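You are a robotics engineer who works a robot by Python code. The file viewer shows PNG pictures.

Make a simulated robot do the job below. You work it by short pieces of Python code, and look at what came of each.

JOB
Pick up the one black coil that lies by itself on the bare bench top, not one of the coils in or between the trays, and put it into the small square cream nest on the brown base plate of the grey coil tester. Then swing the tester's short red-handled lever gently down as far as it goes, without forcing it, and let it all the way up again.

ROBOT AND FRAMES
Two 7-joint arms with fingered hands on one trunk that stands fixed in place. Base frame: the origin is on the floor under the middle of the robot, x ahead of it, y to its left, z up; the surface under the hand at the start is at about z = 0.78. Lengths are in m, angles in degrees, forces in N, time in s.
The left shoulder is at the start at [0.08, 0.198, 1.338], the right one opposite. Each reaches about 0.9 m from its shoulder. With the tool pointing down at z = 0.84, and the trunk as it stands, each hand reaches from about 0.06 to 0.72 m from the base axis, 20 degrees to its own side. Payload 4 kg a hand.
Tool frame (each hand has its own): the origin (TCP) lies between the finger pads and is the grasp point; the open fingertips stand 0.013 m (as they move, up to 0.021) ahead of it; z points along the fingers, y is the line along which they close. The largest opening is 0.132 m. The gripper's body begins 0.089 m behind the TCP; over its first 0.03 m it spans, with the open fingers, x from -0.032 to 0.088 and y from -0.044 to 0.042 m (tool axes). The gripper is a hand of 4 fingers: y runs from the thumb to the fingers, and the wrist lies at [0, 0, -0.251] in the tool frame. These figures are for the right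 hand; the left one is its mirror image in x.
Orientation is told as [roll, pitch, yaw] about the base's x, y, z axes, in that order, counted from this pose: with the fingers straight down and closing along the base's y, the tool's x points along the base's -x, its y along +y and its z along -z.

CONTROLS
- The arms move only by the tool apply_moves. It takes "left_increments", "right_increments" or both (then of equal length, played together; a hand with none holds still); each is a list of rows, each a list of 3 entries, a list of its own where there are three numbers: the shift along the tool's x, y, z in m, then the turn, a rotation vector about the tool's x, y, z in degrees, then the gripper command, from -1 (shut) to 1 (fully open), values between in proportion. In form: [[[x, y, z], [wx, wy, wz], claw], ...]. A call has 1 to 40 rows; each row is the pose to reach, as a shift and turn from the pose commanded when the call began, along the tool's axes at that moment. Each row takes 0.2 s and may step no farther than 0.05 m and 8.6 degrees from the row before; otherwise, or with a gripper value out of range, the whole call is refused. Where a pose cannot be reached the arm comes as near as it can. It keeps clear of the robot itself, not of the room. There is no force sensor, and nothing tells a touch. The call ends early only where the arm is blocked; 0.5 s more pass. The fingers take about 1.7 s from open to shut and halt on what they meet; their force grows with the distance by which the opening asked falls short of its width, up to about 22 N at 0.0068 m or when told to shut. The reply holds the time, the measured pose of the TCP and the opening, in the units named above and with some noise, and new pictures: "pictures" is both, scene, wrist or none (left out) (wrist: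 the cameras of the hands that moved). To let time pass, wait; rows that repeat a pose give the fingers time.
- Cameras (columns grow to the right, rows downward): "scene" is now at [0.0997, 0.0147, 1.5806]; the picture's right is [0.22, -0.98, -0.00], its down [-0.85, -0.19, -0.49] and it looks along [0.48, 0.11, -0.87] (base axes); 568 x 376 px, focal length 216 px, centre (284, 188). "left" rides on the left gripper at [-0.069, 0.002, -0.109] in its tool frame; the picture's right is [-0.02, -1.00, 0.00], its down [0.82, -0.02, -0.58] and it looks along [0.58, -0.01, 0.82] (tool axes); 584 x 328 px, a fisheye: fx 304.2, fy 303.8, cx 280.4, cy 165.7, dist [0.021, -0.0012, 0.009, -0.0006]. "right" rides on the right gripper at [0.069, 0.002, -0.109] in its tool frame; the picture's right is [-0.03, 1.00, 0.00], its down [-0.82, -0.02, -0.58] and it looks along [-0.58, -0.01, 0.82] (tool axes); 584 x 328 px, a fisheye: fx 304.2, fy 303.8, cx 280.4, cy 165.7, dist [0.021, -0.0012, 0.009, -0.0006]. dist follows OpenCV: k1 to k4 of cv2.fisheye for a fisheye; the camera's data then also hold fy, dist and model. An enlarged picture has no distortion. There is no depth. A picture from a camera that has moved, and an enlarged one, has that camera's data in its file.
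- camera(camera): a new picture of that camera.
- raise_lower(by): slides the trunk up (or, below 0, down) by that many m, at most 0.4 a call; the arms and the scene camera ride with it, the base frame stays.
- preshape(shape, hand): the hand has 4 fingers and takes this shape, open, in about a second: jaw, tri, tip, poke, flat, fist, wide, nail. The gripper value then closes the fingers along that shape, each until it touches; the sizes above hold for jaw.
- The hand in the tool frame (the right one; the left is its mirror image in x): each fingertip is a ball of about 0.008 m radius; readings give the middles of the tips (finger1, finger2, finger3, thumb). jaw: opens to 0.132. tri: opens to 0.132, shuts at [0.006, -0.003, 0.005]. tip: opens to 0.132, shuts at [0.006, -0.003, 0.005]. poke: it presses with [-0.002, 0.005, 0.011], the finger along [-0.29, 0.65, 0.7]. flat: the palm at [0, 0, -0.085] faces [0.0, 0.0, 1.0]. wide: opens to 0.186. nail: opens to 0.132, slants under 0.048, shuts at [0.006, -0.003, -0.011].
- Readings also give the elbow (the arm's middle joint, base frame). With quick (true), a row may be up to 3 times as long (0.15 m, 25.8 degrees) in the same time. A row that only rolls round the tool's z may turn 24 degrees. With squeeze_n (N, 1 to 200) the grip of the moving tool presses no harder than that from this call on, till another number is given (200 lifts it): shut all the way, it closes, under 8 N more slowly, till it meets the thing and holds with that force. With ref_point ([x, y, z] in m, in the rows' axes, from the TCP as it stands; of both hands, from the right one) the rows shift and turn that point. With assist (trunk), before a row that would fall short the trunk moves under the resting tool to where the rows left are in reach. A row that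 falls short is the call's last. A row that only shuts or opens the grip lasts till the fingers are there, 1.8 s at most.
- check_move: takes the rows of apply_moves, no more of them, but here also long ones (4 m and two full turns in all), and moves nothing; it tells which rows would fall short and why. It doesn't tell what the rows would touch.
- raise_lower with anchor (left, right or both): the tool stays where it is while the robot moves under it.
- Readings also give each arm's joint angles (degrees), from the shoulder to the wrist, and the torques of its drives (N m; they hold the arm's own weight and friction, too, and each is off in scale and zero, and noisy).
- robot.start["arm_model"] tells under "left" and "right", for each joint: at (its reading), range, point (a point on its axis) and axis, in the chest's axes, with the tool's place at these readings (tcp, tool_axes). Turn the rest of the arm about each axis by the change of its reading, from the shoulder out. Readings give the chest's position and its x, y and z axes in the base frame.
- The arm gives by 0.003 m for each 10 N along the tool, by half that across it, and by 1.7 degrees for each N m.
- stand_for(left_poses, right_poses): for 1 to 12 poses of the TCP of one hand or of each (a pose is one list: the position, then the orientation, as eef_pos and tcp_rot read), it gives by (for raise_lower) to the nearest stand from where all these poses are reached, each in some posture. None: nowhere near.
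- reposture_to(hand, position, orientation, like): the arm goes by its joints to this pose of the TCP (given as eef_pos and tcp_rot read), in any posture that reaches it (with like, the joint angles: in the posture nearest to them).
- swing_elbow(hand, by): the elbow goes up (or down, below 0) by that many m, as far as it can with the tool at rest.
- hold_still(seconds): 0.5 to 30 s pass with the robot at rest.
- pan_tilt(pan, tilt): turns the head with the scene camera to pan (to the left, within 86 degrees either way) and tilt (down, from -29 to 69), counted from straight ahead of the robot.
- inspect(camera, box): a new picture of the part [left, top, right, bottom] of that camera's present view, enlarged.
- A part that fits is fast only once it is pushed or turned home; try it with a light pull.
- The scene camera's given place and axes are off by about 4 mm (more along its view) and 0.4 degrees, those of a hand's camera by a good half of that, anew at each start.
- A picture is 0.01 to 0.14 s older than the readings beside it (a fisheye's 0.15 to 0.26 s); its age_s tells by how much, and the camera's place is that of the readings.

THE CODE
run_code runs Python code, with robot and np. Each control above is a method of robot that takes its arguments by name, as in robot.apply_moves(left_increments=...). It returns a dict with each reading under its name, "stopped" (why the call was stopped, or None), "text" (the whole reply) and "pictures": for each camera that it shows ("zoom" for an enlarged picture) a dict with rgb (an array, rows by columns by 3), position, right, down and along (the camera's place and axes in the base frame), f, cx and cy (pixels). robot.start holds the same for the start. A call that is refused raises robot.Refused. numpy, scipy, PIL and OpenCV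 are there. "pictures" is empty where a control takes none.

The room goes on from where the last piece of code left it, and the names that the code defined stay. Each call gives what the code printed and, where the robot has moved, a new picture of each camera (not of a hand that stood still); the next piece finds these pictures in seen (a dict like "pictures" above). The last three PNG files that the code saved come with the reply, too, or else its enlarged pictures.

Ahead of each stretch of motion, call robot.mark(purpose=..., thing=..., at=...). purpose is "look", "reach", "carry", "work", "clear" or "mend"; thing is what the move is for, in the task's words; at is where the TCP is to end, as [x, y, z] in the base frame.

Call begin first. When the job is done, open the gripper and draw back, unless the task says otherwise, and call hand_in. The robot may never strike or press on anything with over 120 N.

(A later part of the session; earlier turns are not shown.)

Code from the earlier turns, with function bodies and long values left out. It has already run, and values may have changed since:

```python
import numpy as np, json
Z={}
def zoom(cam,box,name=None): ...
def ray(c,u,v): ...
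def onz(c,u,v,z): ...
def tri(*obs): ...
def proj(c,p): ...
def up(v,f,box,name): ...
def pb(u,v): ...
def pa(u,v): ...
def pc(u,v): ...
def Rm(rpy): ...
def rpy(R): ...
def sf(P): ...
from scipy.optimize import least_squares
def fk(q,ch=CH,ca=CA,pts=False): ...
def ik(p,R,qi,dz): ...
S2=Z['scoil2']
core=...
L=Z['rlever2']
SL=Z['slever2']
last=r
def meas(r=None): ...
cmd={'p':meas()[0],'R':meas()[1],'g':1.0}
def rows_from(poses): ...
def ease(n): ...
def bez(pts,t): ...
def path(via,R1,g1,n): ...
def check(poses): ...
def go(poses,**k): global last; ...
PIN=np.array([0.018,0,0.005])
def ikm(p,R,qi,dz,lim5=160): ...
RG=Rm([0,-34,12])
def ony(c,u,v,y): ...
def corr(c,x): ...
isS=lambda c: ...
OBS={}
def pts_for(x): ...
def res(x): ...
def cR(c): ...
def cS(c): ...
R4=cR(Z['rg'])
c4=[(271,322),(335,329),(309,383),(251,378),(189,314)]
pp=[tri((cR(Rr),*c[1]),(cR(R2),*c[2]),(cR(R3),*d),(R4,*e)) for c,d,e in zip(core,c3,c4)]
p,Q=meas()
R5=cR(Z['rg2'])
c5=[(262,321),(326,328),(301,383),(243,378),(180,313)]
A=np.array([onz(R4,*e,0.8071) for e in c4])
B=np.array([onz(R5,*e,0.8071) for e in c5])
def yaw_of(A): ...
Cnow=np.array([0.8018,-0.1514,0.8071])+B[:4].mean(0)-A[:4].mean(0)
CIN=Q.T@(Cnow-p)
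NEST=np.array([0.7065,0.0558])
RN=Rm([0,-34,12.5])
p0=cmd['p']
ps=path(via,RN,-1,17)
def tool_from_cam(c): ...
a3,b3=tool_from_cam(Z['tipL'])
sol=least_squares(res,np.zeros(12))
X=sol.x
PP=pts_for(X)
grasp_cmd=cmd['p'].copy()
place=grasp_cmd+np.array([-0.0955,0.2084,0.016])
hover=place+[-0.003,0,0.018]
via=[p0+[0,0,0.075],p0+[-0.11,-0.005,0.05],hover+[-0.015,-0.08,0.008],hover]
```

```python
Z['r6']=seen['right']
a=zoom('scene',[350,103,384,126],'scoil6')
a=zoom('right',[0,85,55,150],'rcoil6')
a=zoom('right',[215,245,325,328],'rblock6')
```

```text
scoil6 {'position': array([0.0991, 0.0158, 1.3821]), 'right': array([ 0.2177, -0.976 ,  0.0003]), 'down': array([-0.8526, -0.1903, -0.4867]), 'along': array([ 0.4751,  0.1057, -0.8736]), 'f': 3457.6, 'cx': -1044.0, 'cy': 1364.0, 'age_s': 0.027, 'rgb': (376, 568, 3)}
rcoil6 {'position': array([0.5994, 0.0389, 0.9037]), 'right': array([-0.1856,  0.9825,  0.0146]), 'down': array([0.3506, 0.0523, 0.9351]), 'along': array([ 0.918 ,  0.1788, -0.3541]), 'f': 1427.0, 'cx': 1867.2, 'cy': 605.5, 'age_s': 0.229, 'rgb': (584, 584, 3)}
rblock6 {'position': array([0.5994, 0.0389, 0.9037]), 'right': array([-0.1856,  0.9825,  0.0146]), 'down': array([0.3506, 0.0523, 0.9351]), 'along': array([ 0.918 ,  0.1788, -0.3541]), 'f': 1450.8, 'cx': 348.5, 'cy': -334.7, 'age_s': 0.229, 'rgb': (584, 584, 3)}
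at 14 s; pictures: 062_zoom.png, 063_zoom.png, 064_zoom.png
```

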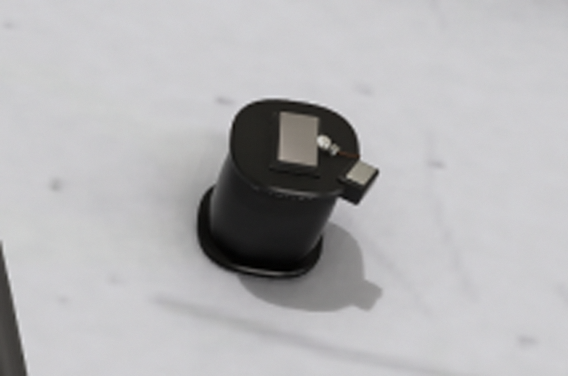

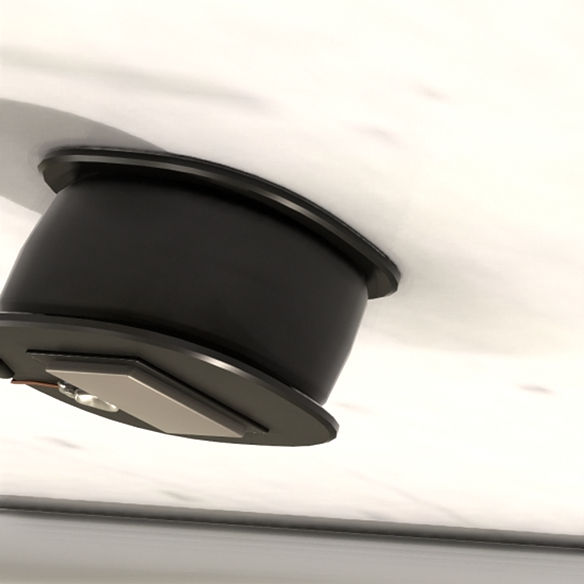

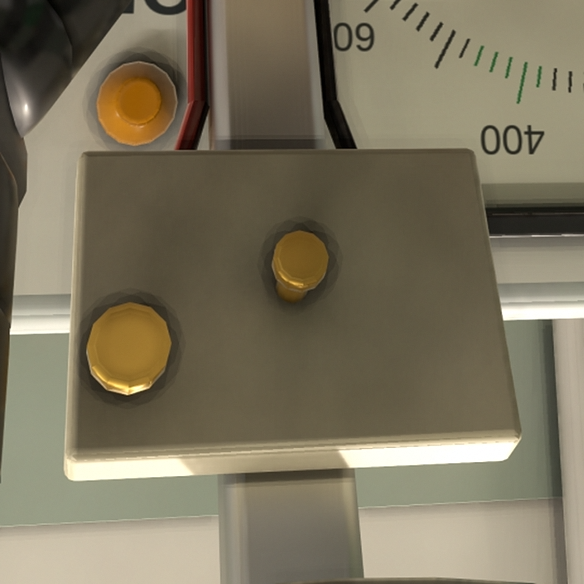

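```python
RH=Z['rh']
OBS['nNL'].append((RH,455,113));OBS['nNR'].append((RH,155,68));OBS['nFL'].append((RH,367,295));OBS['nFR'].append((RH,139,272))
OBS['floorFL'].append((RH,358,234))
OBS['lab1'].append((RH,83,100))
B6=Z['rblock6']
OBS['pinc'].append((B6,301,258));OBS['pinr'].append((B6,128,343))
OBS['blkUR']=[(L,299,301),(SL,312,205),(B6,66,458)]
OBS['blkUL']=[(L,440,297),(SL,235,196),(B6,520,436)]
OBS['blkLR']=[(L,198,240),(SL,311,232),(B6,81,153)]
sol=least_squares(res,X);X=sol.x;print(X,sol.cost)
PP=pts_for(X)
for k,v in PP.items(): print(k,v)
print('coil',np.mean([PP['core%d'%i] for i in range(4)],0),'nest',np.mean([PP[k] for k in ('nNL','nFL','nNR','nFR')],0))
S6=Z['scoil6'];zt=np.mean([PP['core%d'%i][2] for i in range(4)])
old=np.array([onz(cS(S2),*c[3],zt) for c in core])
new=np.array([onz(cS(S6),*q,zt) for q in [(317,166),(278,161),(280,111),(319,116),(362,173)]])
sp_old=np.array([onz(cS(S2),*q,0.781) for q in [(48,180),(216,96)]]);sp_new=np.array([onz(cS(S6),*q,0.781) for q in [(56,185),(224,100)]])
print(old,new,sep='\n');print('shift',(new-old)[:4].mean(0),'specks',(sp_new-sp_old).mean(0),yaw_of(old),yaw_of(new))
print('from hand cam',[onz(cR(Z['rcoil6']),*q,zt) for q in [(52,362),(128,371),(240,437),(165,433)]])
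```

```text
[-2.0469 -1.8535  0.17   -0.1728  0.3362 -0.0718 -0.9836  4.846   7.0506  0.3464  0.1331 -0.285 ] 18.149036147136897
core0 [ 0.7956 -0.1537  0.8078]
core1 [ 0.7959 -0.1449  0.8076]
core2 [ 0.8128 -0.1446  0.8076]
core3 [ 0.8126 -0.1535  0.8078]
core4 [ 0.7955 -0.1642  0.8077]
sp1 [ 0.8085 -0.1011  0.7805]
sp2 [ 0.8485 -0.1401  0.78  ]
sp3 [ 0.7793 -0.1174  0.7802]
plr [ 0.6439 -0.0392  0.7893]
pll [0.6429 0.181  0.7886]
lab1 [0.707  0.0273 0.7905]
lab2 [ 0.694  -0.0175  0.792 ]
nNL [0.6853 0.0806 0.8064]
nFL [0.7279 0.0807 0.8072]
nNR [0.6877 0.038  0.8039]
nFR [0.729  0.0379 0.8068]
floorFL [0.7281 0.08   0.795 ]
pinc [0.7405 0.0594 0.9061]
pinr [0.7365 0.044  0.9124]
handle [0.7084 0.0596 1.0112]
postfoot [0.7779 0.0433 0.7955]
posttop [0.7772 0.0411 0.8487]
posttopb [0.7967 0.0435 0.847 ]
blkUR [0.7402 0.0398 0.9209]
blkUL [0.7388 0.0789 0.9208]
blkLR [0.7516 0.0395 0.8963]
coil [ 0.8042 -0.1492  0.8077] nest [0.7075 0.0593 0.8061]
[[ 0.7961 -0.1538  0.8077]
 [ 0.7954 -0.145   0.8077]
 [ 0.8128 -0.1448  0.8077]
 [ 0.8131 -0.1537  0.8077]
 [ 0.7961 -0.1642  0.8077]]
[[ 0.7964 -0.1551  0.8077]
 [ 0.7961 -0.1462  0.8077]
 [ 0.8134 -0.146   0.8077]
 [ 0.8138 -0.1551  0.8077]
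 [ 0.7964 -0.1655  0.8077]]
shift [ 0.0005 -0.0012  0.    ] specks [ 0.     -0.0002  0.    ] (np.float64(0.4774480786357026), np.float64(3.080161386718527)) (np.float64(0.39398446533106435), np.float64(2.282883328997221))
from hand cam [array([ 0.7949, -0.1536,  0.8077]), array([ 0.796 , -0.1466,  0.8077]), array([ 0.8145, -0.148 ,  0.8077]), array([ 0.8147, -0.1568,  0.8077])]
at 14 s; pictures: none, as the robot has not moved
```

```python
G=np.array([0.8053,-0.1497,0.7988]);pg=G-RG@PIN
robot.mark(purpose='mend',thing='the lone black coil, which slipped out of the first pinch',at=pg.tolist())
h=cmd['p'].copy()
via=[h+[-0.02,-0.09,0.005],np.array([0.70,-0.17,0.87]),pg-RG[:,2]*0.08,pg-RG[:,2]*0.04,pg]
ps=path(via,RG,-0.2,17)
ps=[(a,b,min(-0.2,-1+0.16*(i+1))) for i,(a,b,g) in enumerate(ps)]
for a,b,g in ps: print(a+b@PIN,round(g,2))
t=robot.check_move(right_increments=rows_from(ps))['text'];print(t)
assert 'every row is in reach' in t
r=go(ps,squeeze_n=15)
p,Q=meas();print([p+Q@np.array(f) for f in last['right_fingertips']])
a=zoom('right',[190,45,380,175],'rg7')
```

```text
[0.7029 0.0543 0.8344] -0.84
[0.7006 0.0425 0.8352] -0.68
[0.6977 0.0225 0.8366] -0.52
[ 0.6956 -0.0051  0.839 ] -0.36
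[ 0.6958 -0.0379  0.8422] -0.2
[ 0.6999 -0.0718  0.8457] -0.2
[ 0.7087 -0.1026  0.8487] -0.2
[ 0.7218 -0.1266  0.8501] -0.2
[ 0.7375 -0.1425  0.849 ] -0.2
[ 0.7537 -0.1508  0.8448] -0.2
[ 0.7685 -0.1538  0.8378] -0.2
[ 0.7808 -0.1538  0.829 ] -0.2
[ 0.7901 -0.1527  0.8196] -0.2
[ 0.7969 -0.1515  0.8111] -0.2
[ 0.8016 -0.1505  0.8044] -0.2
[ 0.8044 -0.1499  0.8002] -0.2
[ 0.8053 -0.1497  0.7988] -0.2
every row is in reach
right fingertips at the last pose, as now bent (base frame): [[0.804, -0.145, 0.8], [0.834, -0.139, 0.82], [0.836, -0.149, 0.82], [0.806, -0.155, 0.8]]
stopped None t 18.2
cmd [ 0.8172 -0.1472  0.813 ] [  0. -34.  12.]
right_eef_pos [0.8177, -0.1479, 0.8133]
right_tcp_rot [0.1, -33.9, 11.9]
right_finger_gap 0.0526
right_fingertips [[0.0175, 0.0342, 0.0044], [-0.0181, 0.0342, 0.0043], [-0.018, -0.0346, 0.0051], [0.0181, -0.0341, 0.0054]]
right_joint angles [-2.0, 48.2, 16.4, 38.2, 162.5, 82.0, 56.2]
right_joint torques [0.23, 18.94, 19.44, 9.9, 0.05, -0.71, -0.18]
chest position [0.0047, -0.0002, 1.1433]
[array([ 0.7988, -0.1169,  0.7999]), array([ 0.8277, -0.1108,  0.8199]), array([ 0.8423, -0.1781,  0.8191]), array([ 0.813 , -0.1837,  0.7987])]
rg7 {'position': array([ 0.7022, -0.1699,  0.8652]), 'right': array([-0.1859,  0.9824,  0.0173]), 'down': array([0.3519, 0.0502, 0.9347]), 'along': array([ 0.9174,  0.1799, -0.355 ]), 'f': 859.4, 'cx': 276.7, 'cy': 464.6, 'age_s': 0.221, 'rgb': (584, 584, 3)}
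at 18 s; pictures: scene, right, 067_zoom.png
```

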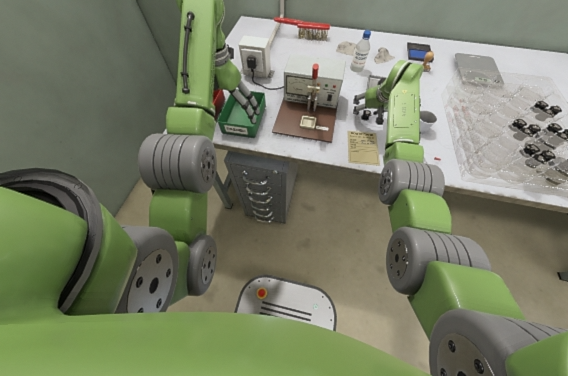

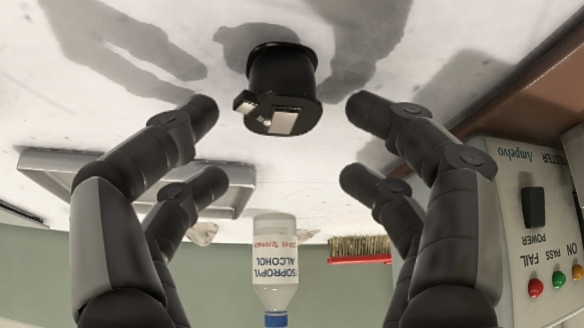

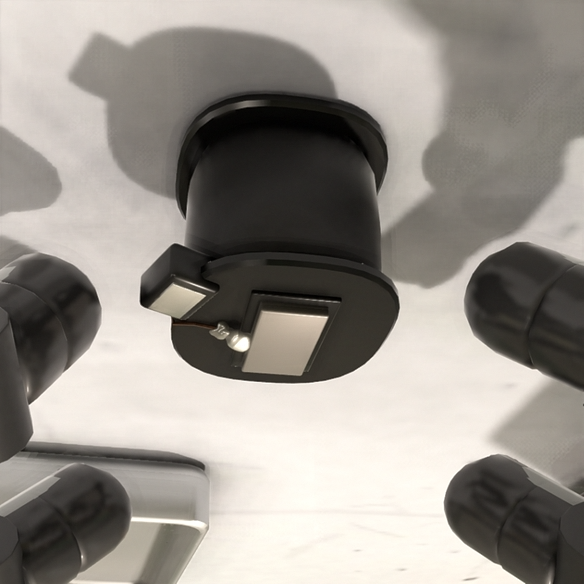

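```python
r=go([(cmd['p'],cmd['R'],-1.0)]*6,squeeze_n=15)
p,Q=meas();print([p+Q@np.array(f) for f in last['right_fingertips']])
a=zoom('right',[190,45,380,175],'rg8')
```

```text
stopped None t 20.7
cmd [ 0.8172 -0.1472  0.813 ] [  0. -34.  12.]
right_eef_pos [0.8176, -0.1481, 0.813]
right_tcp_rot [0.1, -33.9, 12.0]
right_finger_gap 0.0162
right_fingertips [[0.0188, 0.0219, 0.0034], [-0.0178, 0.0042, 0.0039], [-0.0177, -0.0047, 0.0036], [0.0185, -0.0168, 0.0053]]
right_joint angles [-2.0, 48.1, 16.4, 38.3, 162.5, 82.0, 56.2]
right_joint torques [0.27, 19.62, 19.59, 9.55, 0.03, -0.76, -0.07]
chest position [0.0048, -0.0002, 1.1433]
[array([ 0.7996, -0.1295,  0.7997]), array([ 0.8333, -0.1405,  0.8197]), array([ 0.8349, -0.1492,  0.8199]), array([ 0.809 , -0.1671,  0.7983])]
rg8 {'position': array([ 0.7021, -0.17  ,  0.8648]), 'right': array([-0.1859,  0.9824,  0.0168]), 'down': array([0.3516, 0.0506, 0.9348]), 'along': array([ 0.9175,  0.1797, -0.3548]), 'f': 859.4, 'cx': 276.7, 'cy': 464.6, 'age_s': 0.215, 'rgb': (584, 584, 3)}
at 21 s; pictures: scene, right, 070_zoom.png
```

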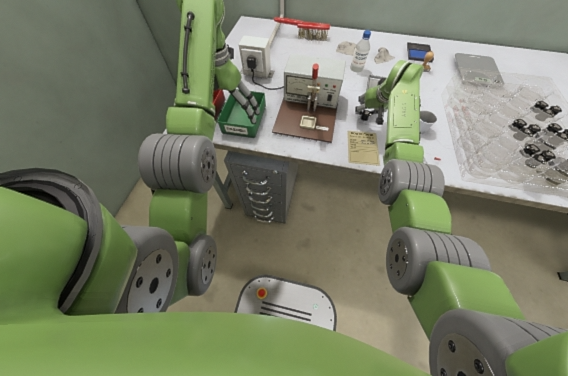

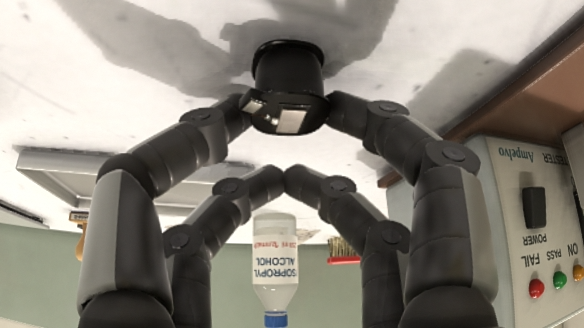

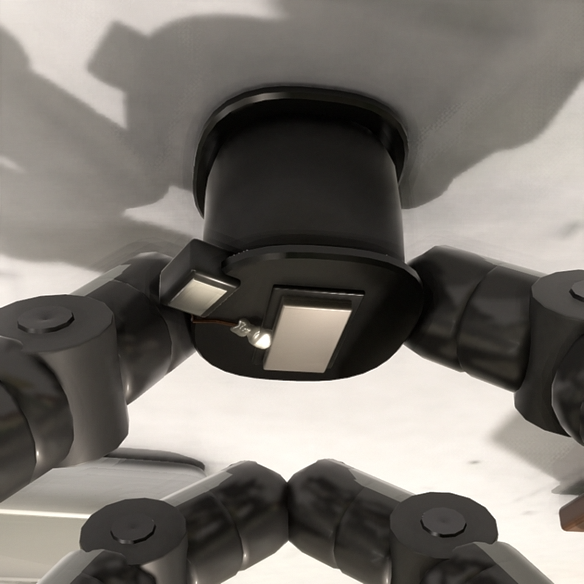

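```python
grasp_cmd=cmd['p'].copy()
place=grasp_cmd+np.array([-0.096,0.2065,0.0150])
robot.mark(purpose='carry',thing='the black coil, to the cream nest',at=place.tolist())
r=go(path([grasp_cmd+[-0.001,0,0.025]],RG,-1,5))
a=zoom('right',[190,45,380,175],'rg9')
a=zoom('scene',[345,85,400,130],'sg9')
```

```text
stopped None t 22.2
cmd [ 0.8162 -0.1472  0.838 ] [  0. -34.  12.]
right_eef_pos [0.8166, -0.1488, 0.8405]
right_tcp_rot [0.0, -33.9, 11.9]
right_finger_gap 0.0157
right_fingertips [[0.0188, 0.0219, 0.0034], [-0.0178, 0.0042, 0.0039], [-0.0177, -0.0047, 0.0036], [0.0185, -0.0168, 0.0053]]
right_joint angles [-1.9, 47.6, 19.4, 39.7, 160.5, 86.9, 54.7]
right_joint torques [0.23, 19.82, 19.41, 9.61, 0.06, -0.76, -0.13]
chest position [0.0048, -0.0002, 1.1433]
rg9 {'position': array([ 0.701 , -0.1711,  0.8927]), 'right': array([-0.1852,  0.9826,  0.0165]), 'down': array([0.3508, 0.0505, 0.935 ]), 'along': array([ 0.918,  0.179, -0.354]), 'f': 859.4, 'cx': 276.7, 'cy': 464.6, 'age_s': 0.212, 'rgb': (584, 584, 3)}
sg9 {'position': array([0.0998, 0.0149, 1.3855]), 'right': array([ 0.2177, -0.976 , -0.0005]), 'down': array([-0.8528, -0.1899, -0.4864]), 'along': array([ 0.4747,  0.1063, -0.8737]), 'f': 1805.6, 'cx': -455.5, 'cy': 860.6, 'age_s': 0.043, 'rgb': (376, 568, 3)}
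at 22 s; pictures: scene, right, 073_zoom.png, 074_zoom.png
```

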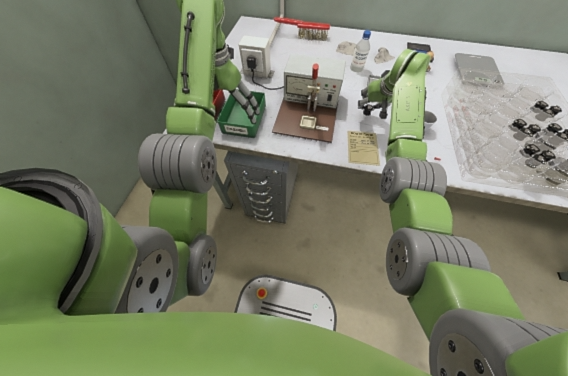

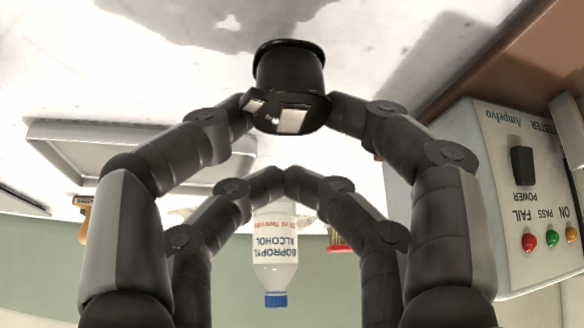

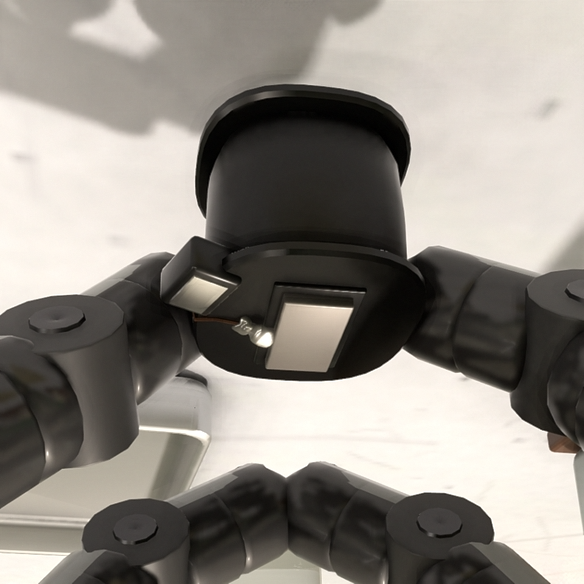

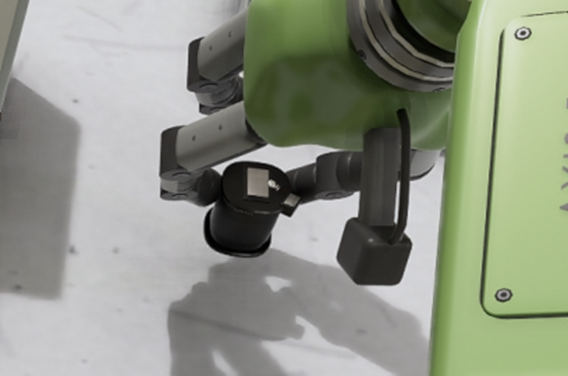

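```python
c8=[(282,303),(352,309),(325,373),(264,371),(198,297)]
R8=cR(Z['rg8']);B=np.array([onz(R8,*e,zt) for e in c8]);print(B,B[:4].mean(0),yaw_of(B))
c7=[(261,310),(328,316),(302,376),(242,372),(175,300)]
R7=cR(Z['rg7']);A=np.array([onz(R7,*e,zt) for e in c7]);print(A,A[:4].mean(0),yaw_of(A))
Cg=np.array([0.8047,-0.1503,zt])+B[:4].mean(0)-A[:4].mean(0);print('coil at grasp',Cg)
place=grasp_cmd+np.r_[np.array([0.7075,0.0593])-Cg[:2],0.0147];print(place)
hover=place+[-0.002,0,0.019]
p0=cmd['p'].copy()
robot.mark(purpose='carry',thing='the black coil, to the cream nest',at=place.tolist())
via=[p0+[-0.03,0,0.025],p0+[-0.115,-0.003,0.025],hover+[-0.015,-0.08,0.008],hover]
ps=path(via,RG,-1,16)
for a,b,g in ps: print(a+b@PIN)
r=go(ps)
a=zoom('right',[190,5,380,165],'rh2')
```

```text
[[ 0.7911 -0.153   0.8077]
 [ 0.7911 -0.1442  0.8077]
 [ 0.8087 -0.1432  0.8077]
 [ 0.8094 -0.1519  0.8077]
 [ 0.7914 -0.1632  0.8077]] [ 0.8001 -0.1481  0.8077] (np.float64(3.2727314353175667), np.float64(2.5647333987898504))
[[ 0.7938 -0.155   0.8077]
 [ 0.7939 -0.1464  0.8077]
 [ 0.8109 -0.1459  0.8077]
 [ 0.811  -0.1547  0.8077]
 [ 0.7932 -0.1657  0.8077]] [ 0.8024 -0.1505  0.8077] (np.float64(1.255096630057193), np.float64(0.09673511460527384))
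coil at grasp [ 0.8023 -0.1479  0.8077]
[0.7223 0.06   0.8277]
[ 0.8031 -0.1497  0.8247]
[ 0.7993 -0.1497  0.8274]
[ 0.7922 -0.1495  0.8312]
[ 0.7814 -0.1485  0.8354]
[ 0.7671 -0.1454  0.8393]
[ 0.7508 -0.1383  0.8423]
[ 0.7343 -0.1255  0.8439]
[ 0.72   -0.1061  0.8441]
[ 0.7094 -0.0806  0.8432]
[ 0.7033 -0.0513  0.8415]
[ 0.7012 -0.0212  0.8393]
[0.702  0.0063 0.8371]
[0.704  0.0288 0.8352]
[0.7063 0.0449 0.8337]
[0.7079 0.0544 0.8328]
[0.7085 0.0575 0.8325]
stopped None t 26.4
cmd [0.7203 0.06   0.8467] [  0. -34.  12.]
right_eef_pos [0.7215, 0.0593, 0.8482]
right_tcp_rot [0.0, -33.9, 11.9]
right_finger_gap 0.0154
right_fingertips [[0.0188, 0.0219, 0.0034], [-0.0178, 0.0042, 0.0039], [-0.0177, -0.0047, 0.0036], [0.0185, -0.0168, 0.0053]]
right_joint angles [-24.4, 33.3, 29.4, 53.2, 142.6, 99.1, 71.0]
right_joint torques [0.28, 17.66, 18.47, 9.49, -0.28, -0.82, -0.22]
chest position [0.0037, 0.0017, 1.1438]
rh2 {'position': array([0.6049, 0.0363, 0.9014]), 'right': array([-0.1857,  0.9825,  0.0144]), 'down': array([0.3516, 0.0528, 0.9347]), 'along': array([ 0.9175,  0.1786, -0.3553]), 'f': 822.6, 'cx': 276.5, 'cy': 540.8, 'age_s': 0.202, 'rgb': (584, 584, 3)}
at 26 s; pictures: scene, right, 077_zoom.png
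```

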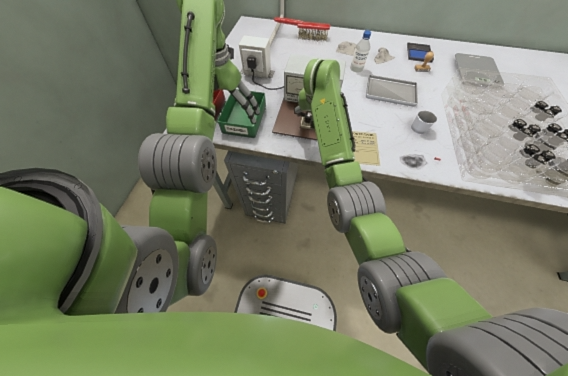

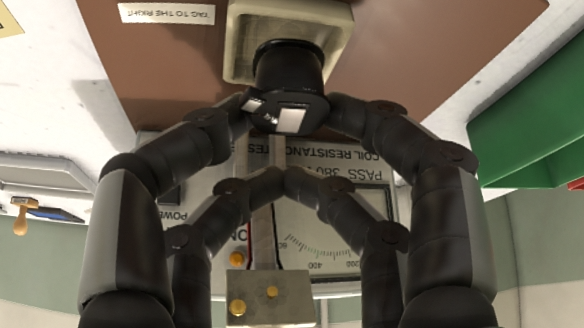

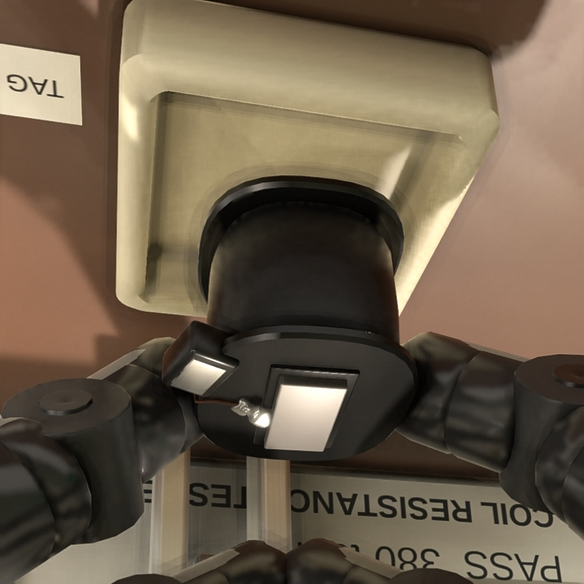

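```python
H2=cR(Z['rh2'])
zc=zt+Z['rh2']['position'][2]-Z['rg8']['position'][2]
B=np.array([onz(H2,*e,zc) for e in [(280,385),(347,390),(323,451),(264,448)]]);print(B,B.mean(0),yaw_of(B))
for z in (0.804,0.806):
  n=np.array([onz(H2,*e,z) for e in [(152,92),(466,139),(140,300)]]);print(n,(n[1]+n[2])/2)
  n=np.array([onz(cR(RH),*e,z) for e in [(155,68),(455,113),(139,272),(367,295)]]);print(' first visit',n.mean(0))
print('bottom near edge',onz(H2,300,176,zc-0.0275))
```

```text
[[0.6936 0.0529 0.8443]
 [0.6934 0.0616 0.8443]
 [0.7106 0.0628 0.8443]
 [0.7111 0.054  0.8443]] [0.7022 0.0578 0.8443] (np.float64(3.7001092480725544), np.float64(2.3183091641033977))
[[0.6883 0.035  0.804 ]
 [0.6882 0.0798 0.804 ]
 [0.7335 0.0351 0.804 ]] [0.7109 0.0575 0.804 ]
 first visit [0.7098 0.0603 0.804 ]
[[0.6866 0.035  0.806 ]
 [0.6864 0.0789 0.806 ]
 [0.7308 0.0351 0.806 ]] [0.7086 0.057  0.806 ]
 first visit [0.7075 0.0598 0.806 ]
bottom near edge [0.6865 0.0546 0.8168]
at 26 s; pictures: none, as the robot has not moved
```

```python
h=cmd['p'].copy();place=h+[0.004,-0.0008,-0.0205]
robot.mark(purpose='carry',thing='the black coil, into the cream nest',at=place.tolist())
r=go(path([h+[0.004,-0.0008,-0.006],place],RG,-1,7))
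a=zoom('right',[190,5,380,165],'rh3')
```

```text
stopped None t 28.1
cmd [0.7243 0.0592 0.8262] [  0. -34.  12.]
right_eef_pos [0.7245, 0.0587, 0.8285]
right_tcp_rot [-0.1, -33.9, 11.9]
right_finger_gap 0.0154
right_fingertips [[0.0188, 0.0219, 0.0034], [-0.0178, 0.0042, 0.0039], [-0.0177, -0.0047, 0.0036], [0.0185, -0.0168, 0.0053]]
right_joint angles [-24.2, 33.7, 27.0, 52.4, 144.3, 95.3, 72.7]
right_joint torques [-0.51, 17.07, 18.05, 8.68, -0.21, -0.58, -0.21]
chest position [0.0036, 0.0017, 1.1438]
rh3 {'position': array([0.609 , 0.0355, 0.8817]), 'right': array([-0.1868,  0.9823,  0.015 ]), 'down': array([0.3495, 0.0522, 0.9354]), 'along': array([ 0.9181,  0.1799, -0.3531]), 'f': 822.6, 'cx': 276.5, 'cy': 540.8, 'age_s': 0.215, 'rgb': (584, 584, 3)}
at 28 s; pictures: scene, right, 080_zoom.png
```

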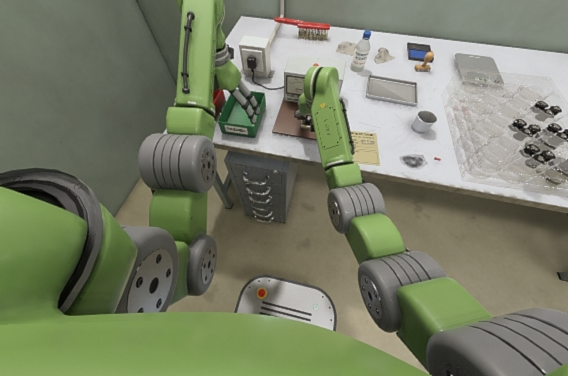

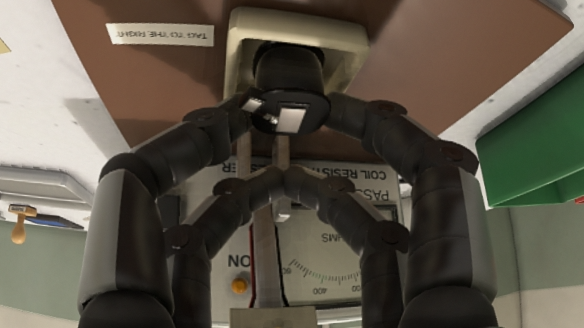

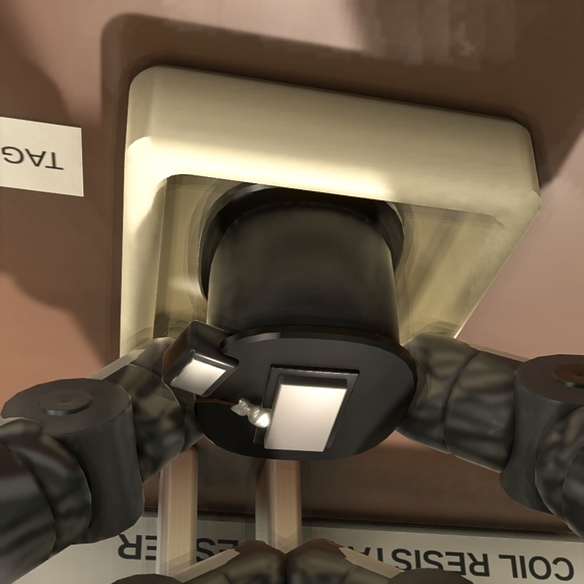

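```python
H3=cR(Z['rh3'])
print('label',tri((H2,80,56),(H3,81,128)),tri((H2,81,125),(H3,83,196)), 'with known x,y',PP['lab1'])
print('label z from x',[ (lambda o,d:o+d*(0.707-o[0])/d[0])(*ray(c,*e)) for c,e in ((H2,(81,125)),(H3,(83,196)),(cR(RH),(83,100)))])
print('rim',tri((H2,152,92),(H3,168,175)),tri((H2,466,139),(H3,503,221)))
zc=zt+Z['rh3']['position'][2]-Z['rg8']['position'][2]
B=np.array([onz(H3,*e,zc) for e in [(280,385),(347,390),(323,451),(264,448)]]);print(B.mean(0),'bottom',zc-0.0274)
print([onz(H3,*e,0.806) for e in [(168,175),(503,221)]])
```

```text
label (array([0.7039, 0.0241, 0.7808]), [0.0004838958521732059, 0.0004838958521732183]) (array([0.7168, 0.024 , 0.7815]), [0.0005682230365629515, 0.0005682230365629543]) with known x,y [0.707  0.0273 0.7905]
label z from x [array([0.707 , 0.0244, 0.7919]), array([0.707 , 0.0254, 0.7904]), array([0.707 , 0.0273, 0.7906])]
rim (array([0.6922, 0.0359, 0.7991]), [0.0009784329684911866, 0.0009784329684911957]) (array([0.6904, 0.0815, 0.801 ]), [0.00044353631620129406, 0.0004435363162012302])
[0.7068 0.0573 0.8246] bottom 0.7971827193491018
[array([0.6847, 0.0366, 0.806 ]), array([0.6849, 0.0787, 0.806 ])]
at 28 s; pictures: none, as the robot has not moved
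```

```python
pl=cmd['p']+[0.0003,0,-0.0015]
r=go([(pl,RG,-1.0)])
robot.mark(purpose='clear',thing='the black coil in the nest',at=pl.tolist())
r=go([(pl,RG,-0.27)])
a=zoom('right',[190,5,380,165],'rh4')
print('bench edge',onz(Z['l0'],300,305,0.78),onz(cS(Z['s0']),130,345,0.78))
def ony(c,u,v,y):
    o,d=ray(c,u,v);return o+d*(y-o[1])/d[1]
tip=PP['handle'];ax=np.array([-np.sin(np.radians(25)),0,np.cos(np.radians(25))])
for d in (0,0.04,0.045,0.05,0.055,0.06): print(d,proj(cS(SL),tip-d*ax+0.009*np.array([-0.906,0,-0.423])))
print('dia',np.linalg.norm(onz(cS(SL),268,52,1.011)-onz(cS(SL),308,58,1.011)))
```

```text
stopped None t 28.7
cmd [0.7246 0.0592 0.8247] [  0. -34.  12.]
right_eef_pos [0.7245, 0.0595, 0.8291]
right_tcp_rot [-0.1, -33.9, 11.9]
right_finger_gap 0.0155
right_fingertips [[0.0178, 0.0209, 0.0037], [-0.0178, 0.0042, 0.0039], [-0.0177, -0.0047, 0.0036], [0.0185, -0.0168, 0.0053]]
right_joint angles [-24.2, 33.9, 26.8, 52.1, 144.4, 95.1, 72.8]
right_joint torques [0.86, 16.31, 16.12, 7.56, -0.02, -0.5, -0.13]
chest position [0.0031, 0.0008, 1.1438]
stopped None t 30.4
cmd [0.7246 0.0592 0.8247] [  0. -34.  12.]
right_eef_pos [0.7252, 0.0594, 0.8269]
right_tcp_rot [0.0, -33.9, 11.9]
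right_finger_gap 0.0496
right_fingertips [[0.0183, 0.0346, 0.0047], [-0.0177, 0.0321, 0.0044], [-0.0181, -0.032, 0.0048], [0.0183, -0.0321, 0.0056]]
right_joint angles [-24.2, 33.8, 26.6, 52.1, 144.5, 94.8, 73.0]
right_joint torques [0.25, 17.6, 18.06, 9.03, -0.22, -0.81, -0.13]
chest position [0.0028, -0.0003, 1.1437]
rh4 {'position': array([0.6096, 0.0352, 0.879 ]), 'right': array([-0.1862,  0.9825,  0.0142]), 'down': array([0.3505, 0.0529, 0.9351]), 'along': array([ 0.9178,  0.1791, -0.3542]), 'f': 822.6, 'cx': 276.5, 'cy': 540.8, 'age_s': 0.226, 'rgb': (584, 584, 3)}
bench edge [0.5505 0.4232 0.78  ] [0.5614 0.1386 0.78  ]
0 [284.117   76.6919]
0.04 [279.5303 131.5351]
0.045 [278.9957 137.9275]
0.05 [278.4691 144.2246]
0.055 [277.9502 150.4286]
0.06 [277.439  156.5415]
dia 0.017568342660504502
at 30 s; pictures: scene, right, 084_zoom.png
```

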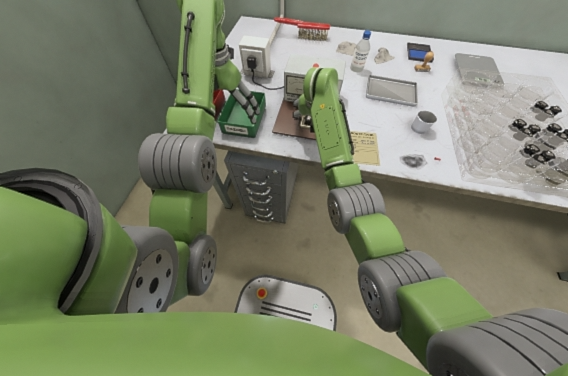

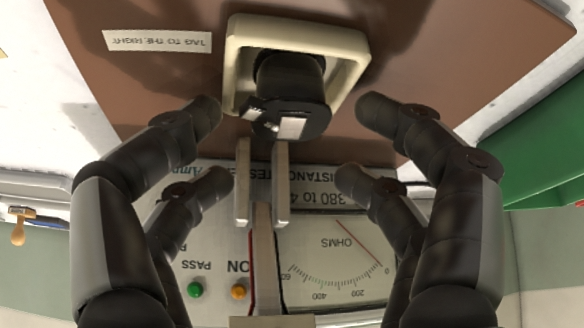

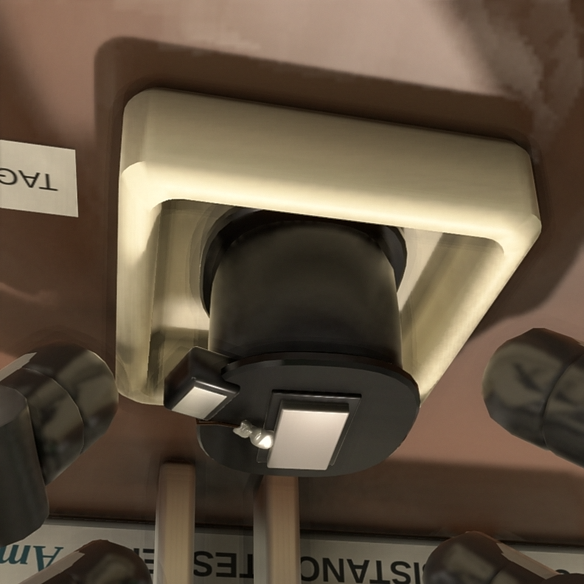

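```python
Z['r10']=seen['right']
zoom('right',[215,125,315,240],'rpost10')
PIV=np.array([0.789,0.0596,0.8385]);RC=0.165;CC=np.array([0,0,0.005])
def lever_pose(a,pitch,r=RC,off=0.0):
    # a: lever's angle above the horizontal, toward the robot
    t=np.radians(a);Q=Rm([0,pitch,0])
    c=PIV+r*np.array([-np.cos(t),0,np.sin(t)])+off*np.array([np.sin(t),0,np.cos(t)])
    return c-Q@CC,Q
pe,Qe=lever_pose(65,-32);print(pe)
st=cmd['p'].copy()
ps=path([st-RG[:,2]*0.07,np.array([0.672,0.0596,0.965]),pe],Qe,-0.42,14)
ps=[(a,b,-0.27 if i<7 else g) for i,(a,b,g) in enumerate(ps)]
ax=np.array([-np.sin(np.radians(25)),0,np.cos(np.radians(25))])
for a,b,g in ps:
    t=b.T@(PP['handle']-a);k=b.T@(PP['pinr']-a)
    print(a,'handle tip in tool',t,'pin in tool',k,round(g,2))
t=robot.check_move(right_increments=rows_from(ps))['text'];print(t)
```

```text
rpost10 {'position': array([0.6096, 0.0352, 0.879 ]), 'right': array([-0.1862,  0.9825,  0.0142]), 'down': array([0.3505, 0.0529, 0.9351]), 'along': array([ 0.9178,  0.1791, -0.3542]), 'f': 1499.1, 'cx': 371.5, 'cy': 204.8, 'age_s': 0.226, 'rgb': (584, 584, 3)}
[0.7166 0.0596 0.9923]
[0.7232 0.0589 0.8269] handle tip in tool [-0.0911  0.0038 -0.1608] pin in tool [-0.0561 -0.0173 -0.0653] -0.27
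[0.7191 0.0581 0.8335] handle tip in tool [-0.0907  0.0036 -0.1532] pin in tool [-0.0559 -0.0173 -0.0575] -0.27
[0.713  0.0571 0.8445] handle tip in tool [-0.0894  0.0034 -0.1408] pin in tool [-0.055  -0.0172 -0.045 ] -0.27
[0.7058 0.0562 0.8595] handle tip in tool [-0.0866  0.003  -0.1245] pin in tool [-0.0528 -0.0172 -0.0284] -0.27
[0.6987 0.0557 0.878 ] handle tip in tool [-0.0819  0.0025 -0.1055] pin in tool [-0.0487 -0.0172 -0.0091] -0.27
[0.6929 0.0558 0.8987] handle tip in tool [-0.0749  0.0019 -0.0854] pin in tool [-0.0425 -0.0173  0.0114] -0.27
[0.6895 0.0563 0.92  ] handle tip in tool [-0.0657  0.0014 -0.066 ] pin in tool [-0.034  -0.0172  0.0311] -0.27
[0.6893 0.0572 0.9402] handle tip in tool [-0.0547  0.0009 -0.0492] pin in tool [-0.0237 -0.017   0.0483] -0.36
[0.6921 0.0581 0.9577] handle tip in tool [-0.0426  0.0006 -0.0363] pin in tool [-0.0123 -0.0168  0.0616] -0.38
[0.6975 0.0589 0.9716] handle tip in tool [-0.0305  0.0004 -0.0276] pin in tool [-0.0008 -0.0164  0.0705] -0.39
[0.7041 0.0593 0.9815] handle tip in tool [-0.0195  0.0002 -0.0228] pin in tool [ 0.0097 -0.0161  0.0755] -0.4
[0.7104 0.0595 0.9878] handle tip in tool [-0.0107  0.0001 -0.0208] pin in tool [ 0.0181 -0.0158  0.0777] -0.41
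[0.715  0.0596 0.9912] handle tip in tool [-0.005   0.     -0.0204] pin in tool [ 0.0235 -0.0157  0.0782] -0.42
[0.7166 0.0596 0.9923] handle tip in tool [-0.0031  0.     -0.0204] pin in tool [ 0.0254 -0.0156  0.0783] -0.42
every row is in reach
right fingertips at the last pose, as now bent (base frame): [[0.704, 0.093, 0.98], [0.734, 0.091, 0.999], [0.734, 0.027, 0.999], [0.704, 0.027, 0.98]]
at 30 s; pictures: scene, 086_zoom.png
```

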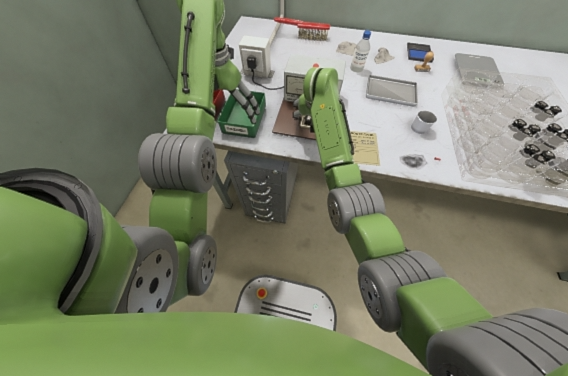

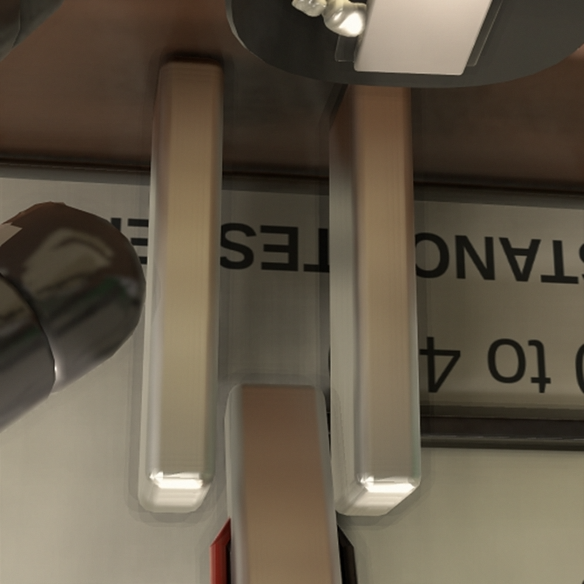

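```python
def onx(c,u,v,x):
    o,d=ray(c,u,v);return o+d*(x-o[0])/d[0]
c=cR(Z['rpost10'])
print('post foot',onx(c,192,62,0.778),'post top',onx(c,178,490,0.778),onx(c,385,495,0.778),'bar end',onx(c,277,385,0.787))
robot.mark(purpose='reach',thing="the tester's red-handled lever",at=pe.tolist())
r=go(ps)
Z['r11']=seen['right'] if 'right' in seen else None
a=zoom('right',[180,20,385,225],'rl1')
a=zoom('scene',[280,50,350,135],'sl1')
```

```text
post foot [0.778  0.0447 0.7951] post top [0.778  0.0446 0.8479] [0.778  0.0681 0.8481] bar end [0.787  0.0568 0.8334]
stopped None t 33.5
cmd [0.7166 0.0596 0.9923] [  0. -32.   0.]
right_eef_pos [0.7167, 0.06, 0.9937]
right_tcp_rot [-0.2, -32.1, 0.4]
right_finger_gap 0.0377
right_fingertips [[0.0179, 0.0267, 0.0047], [-0.0174, 0.0266, 0.0048], [-0.0185, -0.0274, 0.0047], [0.0174, -0.0284, 0.0057]]
right_joint angles [-27.2, 48.6, 35.4, 43.5, 124.1, 121.2, 69.6]
right_joint torques [-0.02, 18.69, 17.76, 8.4, -0.23, -0.84, -0.13]
chest position [0.0029, -0.0001, 1.1437]
rl1 {'position': array([0.5995, 0.0606, 1.0489]), 'right': array([0.0183, 0.9998, 0.009 ]), 'down': array([ 0.3833, -0.0153,  0.9235]), 'along': array([ 0.9234, -0.0134, -0.3835]), 'f': 772.1, 'cx': 285.4, 'cy': 420.8, 'age_s': 0.219, 'rgb': (584, 584, 3)}
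sl1 {'position': array([0.0993, 0.016 , 1.3855]), 'right': array([ 0.2177, -0.976 ,  0.0004]), 'down': array([-0.8526, -0.1904, -0.4866]), 'along': array([ 0.475 ,  0.1056, -0.8736]), 'f': 955.9, 'cx': 146.9, 'cy': 610.4, 'age_s': 0.017, 'rgb': (376, 568, 3)}
at 34 s; pictures: scene, right, 090_zoom.png, 091_zoom.png
```

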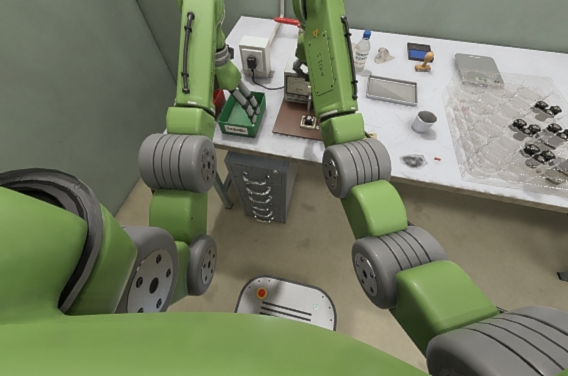

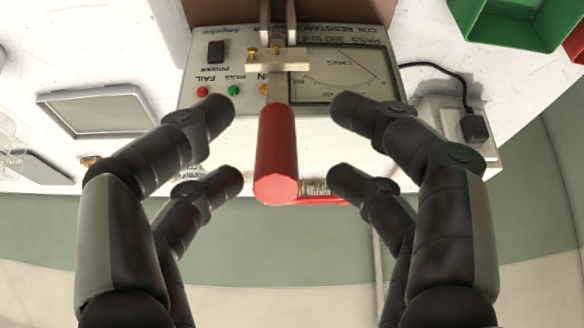

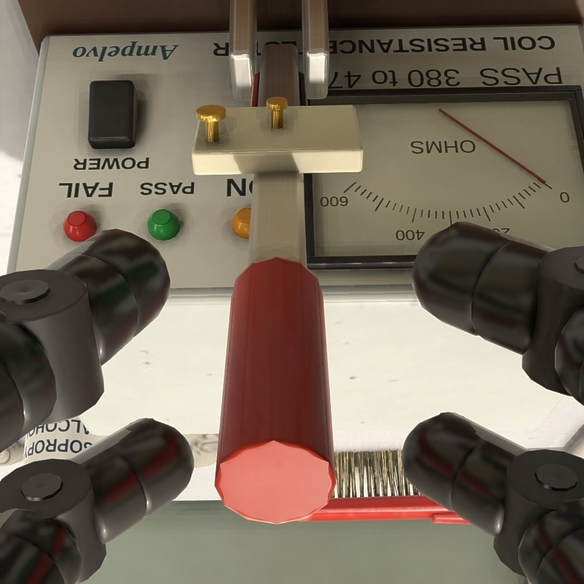

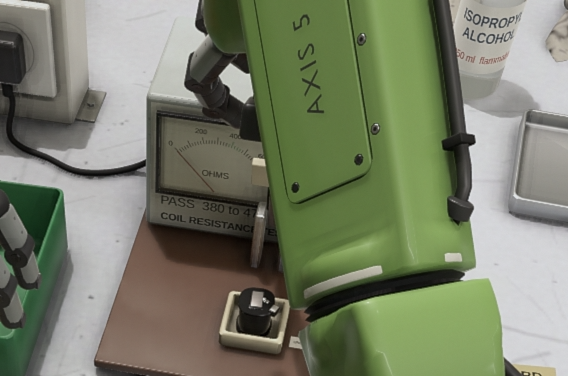

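```python
c=cR(Z['rl1']);a,b=tool_from_cam(Z['rl1']);print('tool',a,rpy(b))
OBS['handle'].append((Z['rl1'],275,481));OBS['pinc'].append((Z['rl1'],277,101));OBS['pinr'].append((Z['rl1'],210,111))
PP=pts_for(X)
for k in ('handle','pinc','pinr'): print(k,PP[k],proj(c,PP[k]))
o,d=ray(c,275,481)
for dia in (0.0176,0.018):
    D=772.1*dia/118/(d@c['along']);w=o+d*D;print(w,'in tool',b.T@(w-a))
print('handle in tool',b.T@(PP['handle']-a),'axis at tips',b.T@(PP['handle']-0.025*ax-a))
for f in ([0.018,0.027,0.005],[0.018,-0.027,0.005],[-0.018,0.027,0.005],[-0.018,-0.027,0.005]): print(proj(c,a+b@np.array(f)))
print('handle low end',proj(c,PP['handle']-0.046*ax+0.009*np.array([-0.906,0,-0.423])))
zoom('scene',[295,110,325,132],'scoil11')
```

```text
tool [0.716  0.0588 0.9935] [ -0.3398 -32.2186   0.4157]
handle [0.7073 0.0584 1.0121] [290.6056 481.3012]
pinc [0.74   0.0586 0.9064] [286.879  100.2295]
pinr [0.736  0.0432 0.9128] [220.1928 109.3889]
[0.7088 0.056  1.0116] in tool [-0.0035 -0.0028 -0.0191]
[0.7113 0.056  1.0107] in tool [-0.0052 -0.0029 -0.0171]
handle in tool [-0.0026 -0.0005 -0.0204] axis at tips [ 0.0006 -0.0004  0.0044]
[460.6786 274.4351]
[119.8801 281.9135]
[439.3896 454.2648]
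[148.2138 460.0179]
handle low end [287.8404 262.9935]
scoil11 {'position': array([0.0993, 0.016 , 1.3855]), 'right': array([ 0.2177, -0.976 ,  0.0004]), 'down': array([-0.8526, -0.1904, -0.4866]), 'along': array([ 0.475 ,  0.1056, -0.8736]), 'f': 3457.6, 'cx': -132.0, 'cy': 1260.0, 'age_s': 0.017, 'rgb': (376, 568, 3)}
at 34 s; pictures: 093_zoom.png
```

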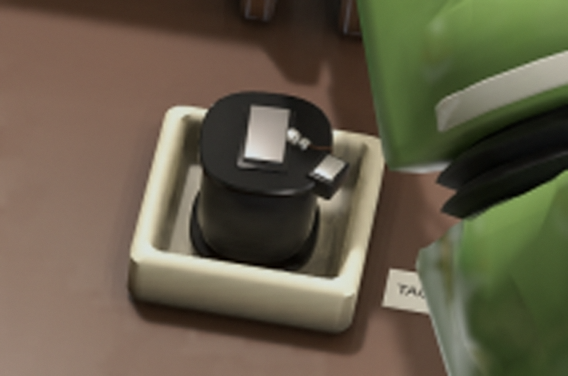

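```python
PIV=np.array([0.789,0.0570,0.8385])
pe,Qe=lever_pose(65,-32)
GC=-0.95
robot.mark(purpose='reach',thing="the tester's red-handled lever",at=pe.tolist())
r=go([(pe,Qe,-0.7),(pe,Qe,GC),(pe,Qe,GC)],squeeze_n=8)
a=zoom('right',[180,20,385,225],'rl2')
```

```text
stopped None t 35.4
cmd [0.7166 0.057  0.9923] [  0. -32.   0.]
right_eef_pos [0.7176, 0.0573, 0.992]
right_tcp_rot [-0.3, -32.2, 0.3]
right_finger_gap 0.0043
right_fingertips [[0.0182, 0.0059, 0.0026], [-0.0181, 0.0062, 0.0027], [-0.0171, -0.006, 0.0033], [0.0179, -0.0059, 0.0045]]
right_joint angles [-26.9, 48.4, 35.5, 43.7, 124.2, 121.2, 69.4]
right_joint torques [0.08, 19.22, 17.92, 8.66, -0.27, -1.0, -0.09]
chest position [0.0028, -0.0002, 1.1437]
rl2 {'position': array([0.6013, 0.0581, 1.0492]), 'right': array([0.0186, 0.9998, 0.0097]), 'down': array([ 0.3836, -0.0161,  0.9234]), 'along': array([ 0.9234, -0.0134, -0.3838]), 'f': 772.1, 'cx': 285.4, 'cy': 420.8, 'age_s': 0.232, 'rgb': (584, 584, 3)}
at 35 s; pictures: scene, right, 095_zoom.png
```

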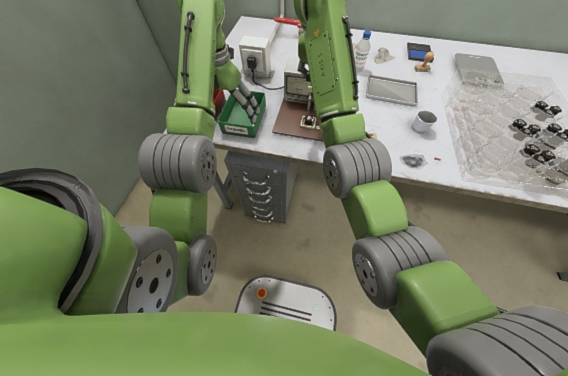

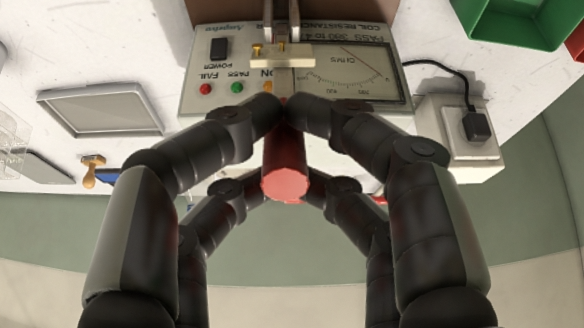

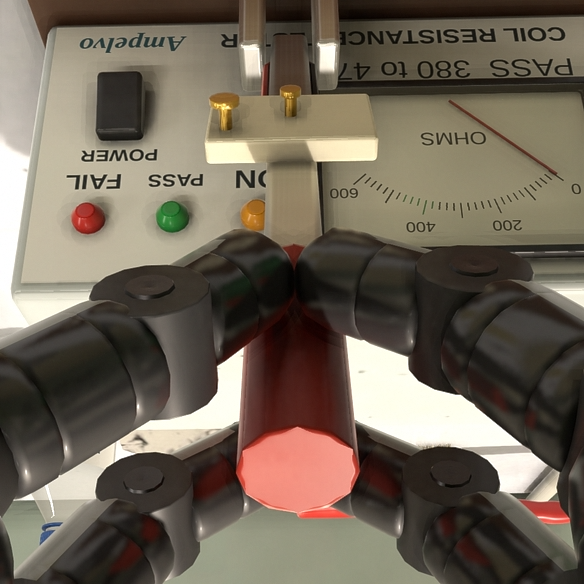

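```python
def pit(a): return -32-(65-a)/65*40
def arc(a0,a1,n): return [(*lever_pose(a0+(a1-a0)*t,pit(a0+(a1-a0)*t)),GC) for t in ease(n)]
ps=arc(65,5,20)
t=robot.check_move(right_increments=rows_from(ps+arc(5,-3,3)))['text'];print(t)
assert 'every row is in reach' in t
robot.mark(purpose='work',thing="the red-handled lever, gently down",at=lever_pose(0,pit(0))[0].tolist())
r=go(ps)
a=zoom('right',[200,10,365,175],'rl3')
a=zoom('scene',[280,60,350,145],'sl3')
```

```text
every row is in reach
right fingertips at the last pose, as now bent (base frame): [[0.617, 0.064, 0.814], [0.627, 0.063, 0.849], [0.627, 0.051, 0.849], [0.618, 0.051, 0.814]]
stopped None t 39.7
cmd [0.62   0.057  0.8547] [  0.     -68.9231   0.    ]
right_eef_pos [0.6186, 0.0566, 0.8569]
right_tcp_rot [0.5, -68.7, -0.4]
right_finger_gap 0.0027
right_fingertips [[0.0173, 0.0092, 0.0049], [-0.0178, 0.0102, 0.0059], [-0.0173, -0.0098, 0.0057], [0.0179, -0.0104, 0.0053]]
right_joint angles [-39.8, -1.2, 28.6, 89.5, 117.4, 72.4, 110.4]
right_joint torques [0.13, 10.0, 14.71, 8.81, -0.57, -0.95, -0.13]
chest position [0.0017, 0.0013, 1.1427]
rl3 {'position': array([0.4934, 0.058 , 0.8328]), 'right': array([0.0061, 0.9996, 0.0273]), 'down': array([-0.2414, -0.0249,  0.9701]), 'along': array([ 0.9704, -0.0125,  0.2412]), 'f': 961.8, 'cx': 283.8, 'cy': 553.1, 'age_s': 0.205, 'rgb': (584, 584, 3)}
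sl3 {'position': array([0.0981, 0.0158, 1.3856]), 'right': array([ 0.2177, -0.976 ,  0.0004]), 'down': array([-0.8522, -0.1903, -0.4873]), 'along': array([ 0.4757,  0.1058, -0.8732]), 'f': 955.9, 'cx': 146.9, 'cy': 566.2, 'age_s': 0.036, 'rgb': (376, 568, 3)}
at 40 s; pictures: scene, right, 099_zoom.png, 100_zoom.png
```

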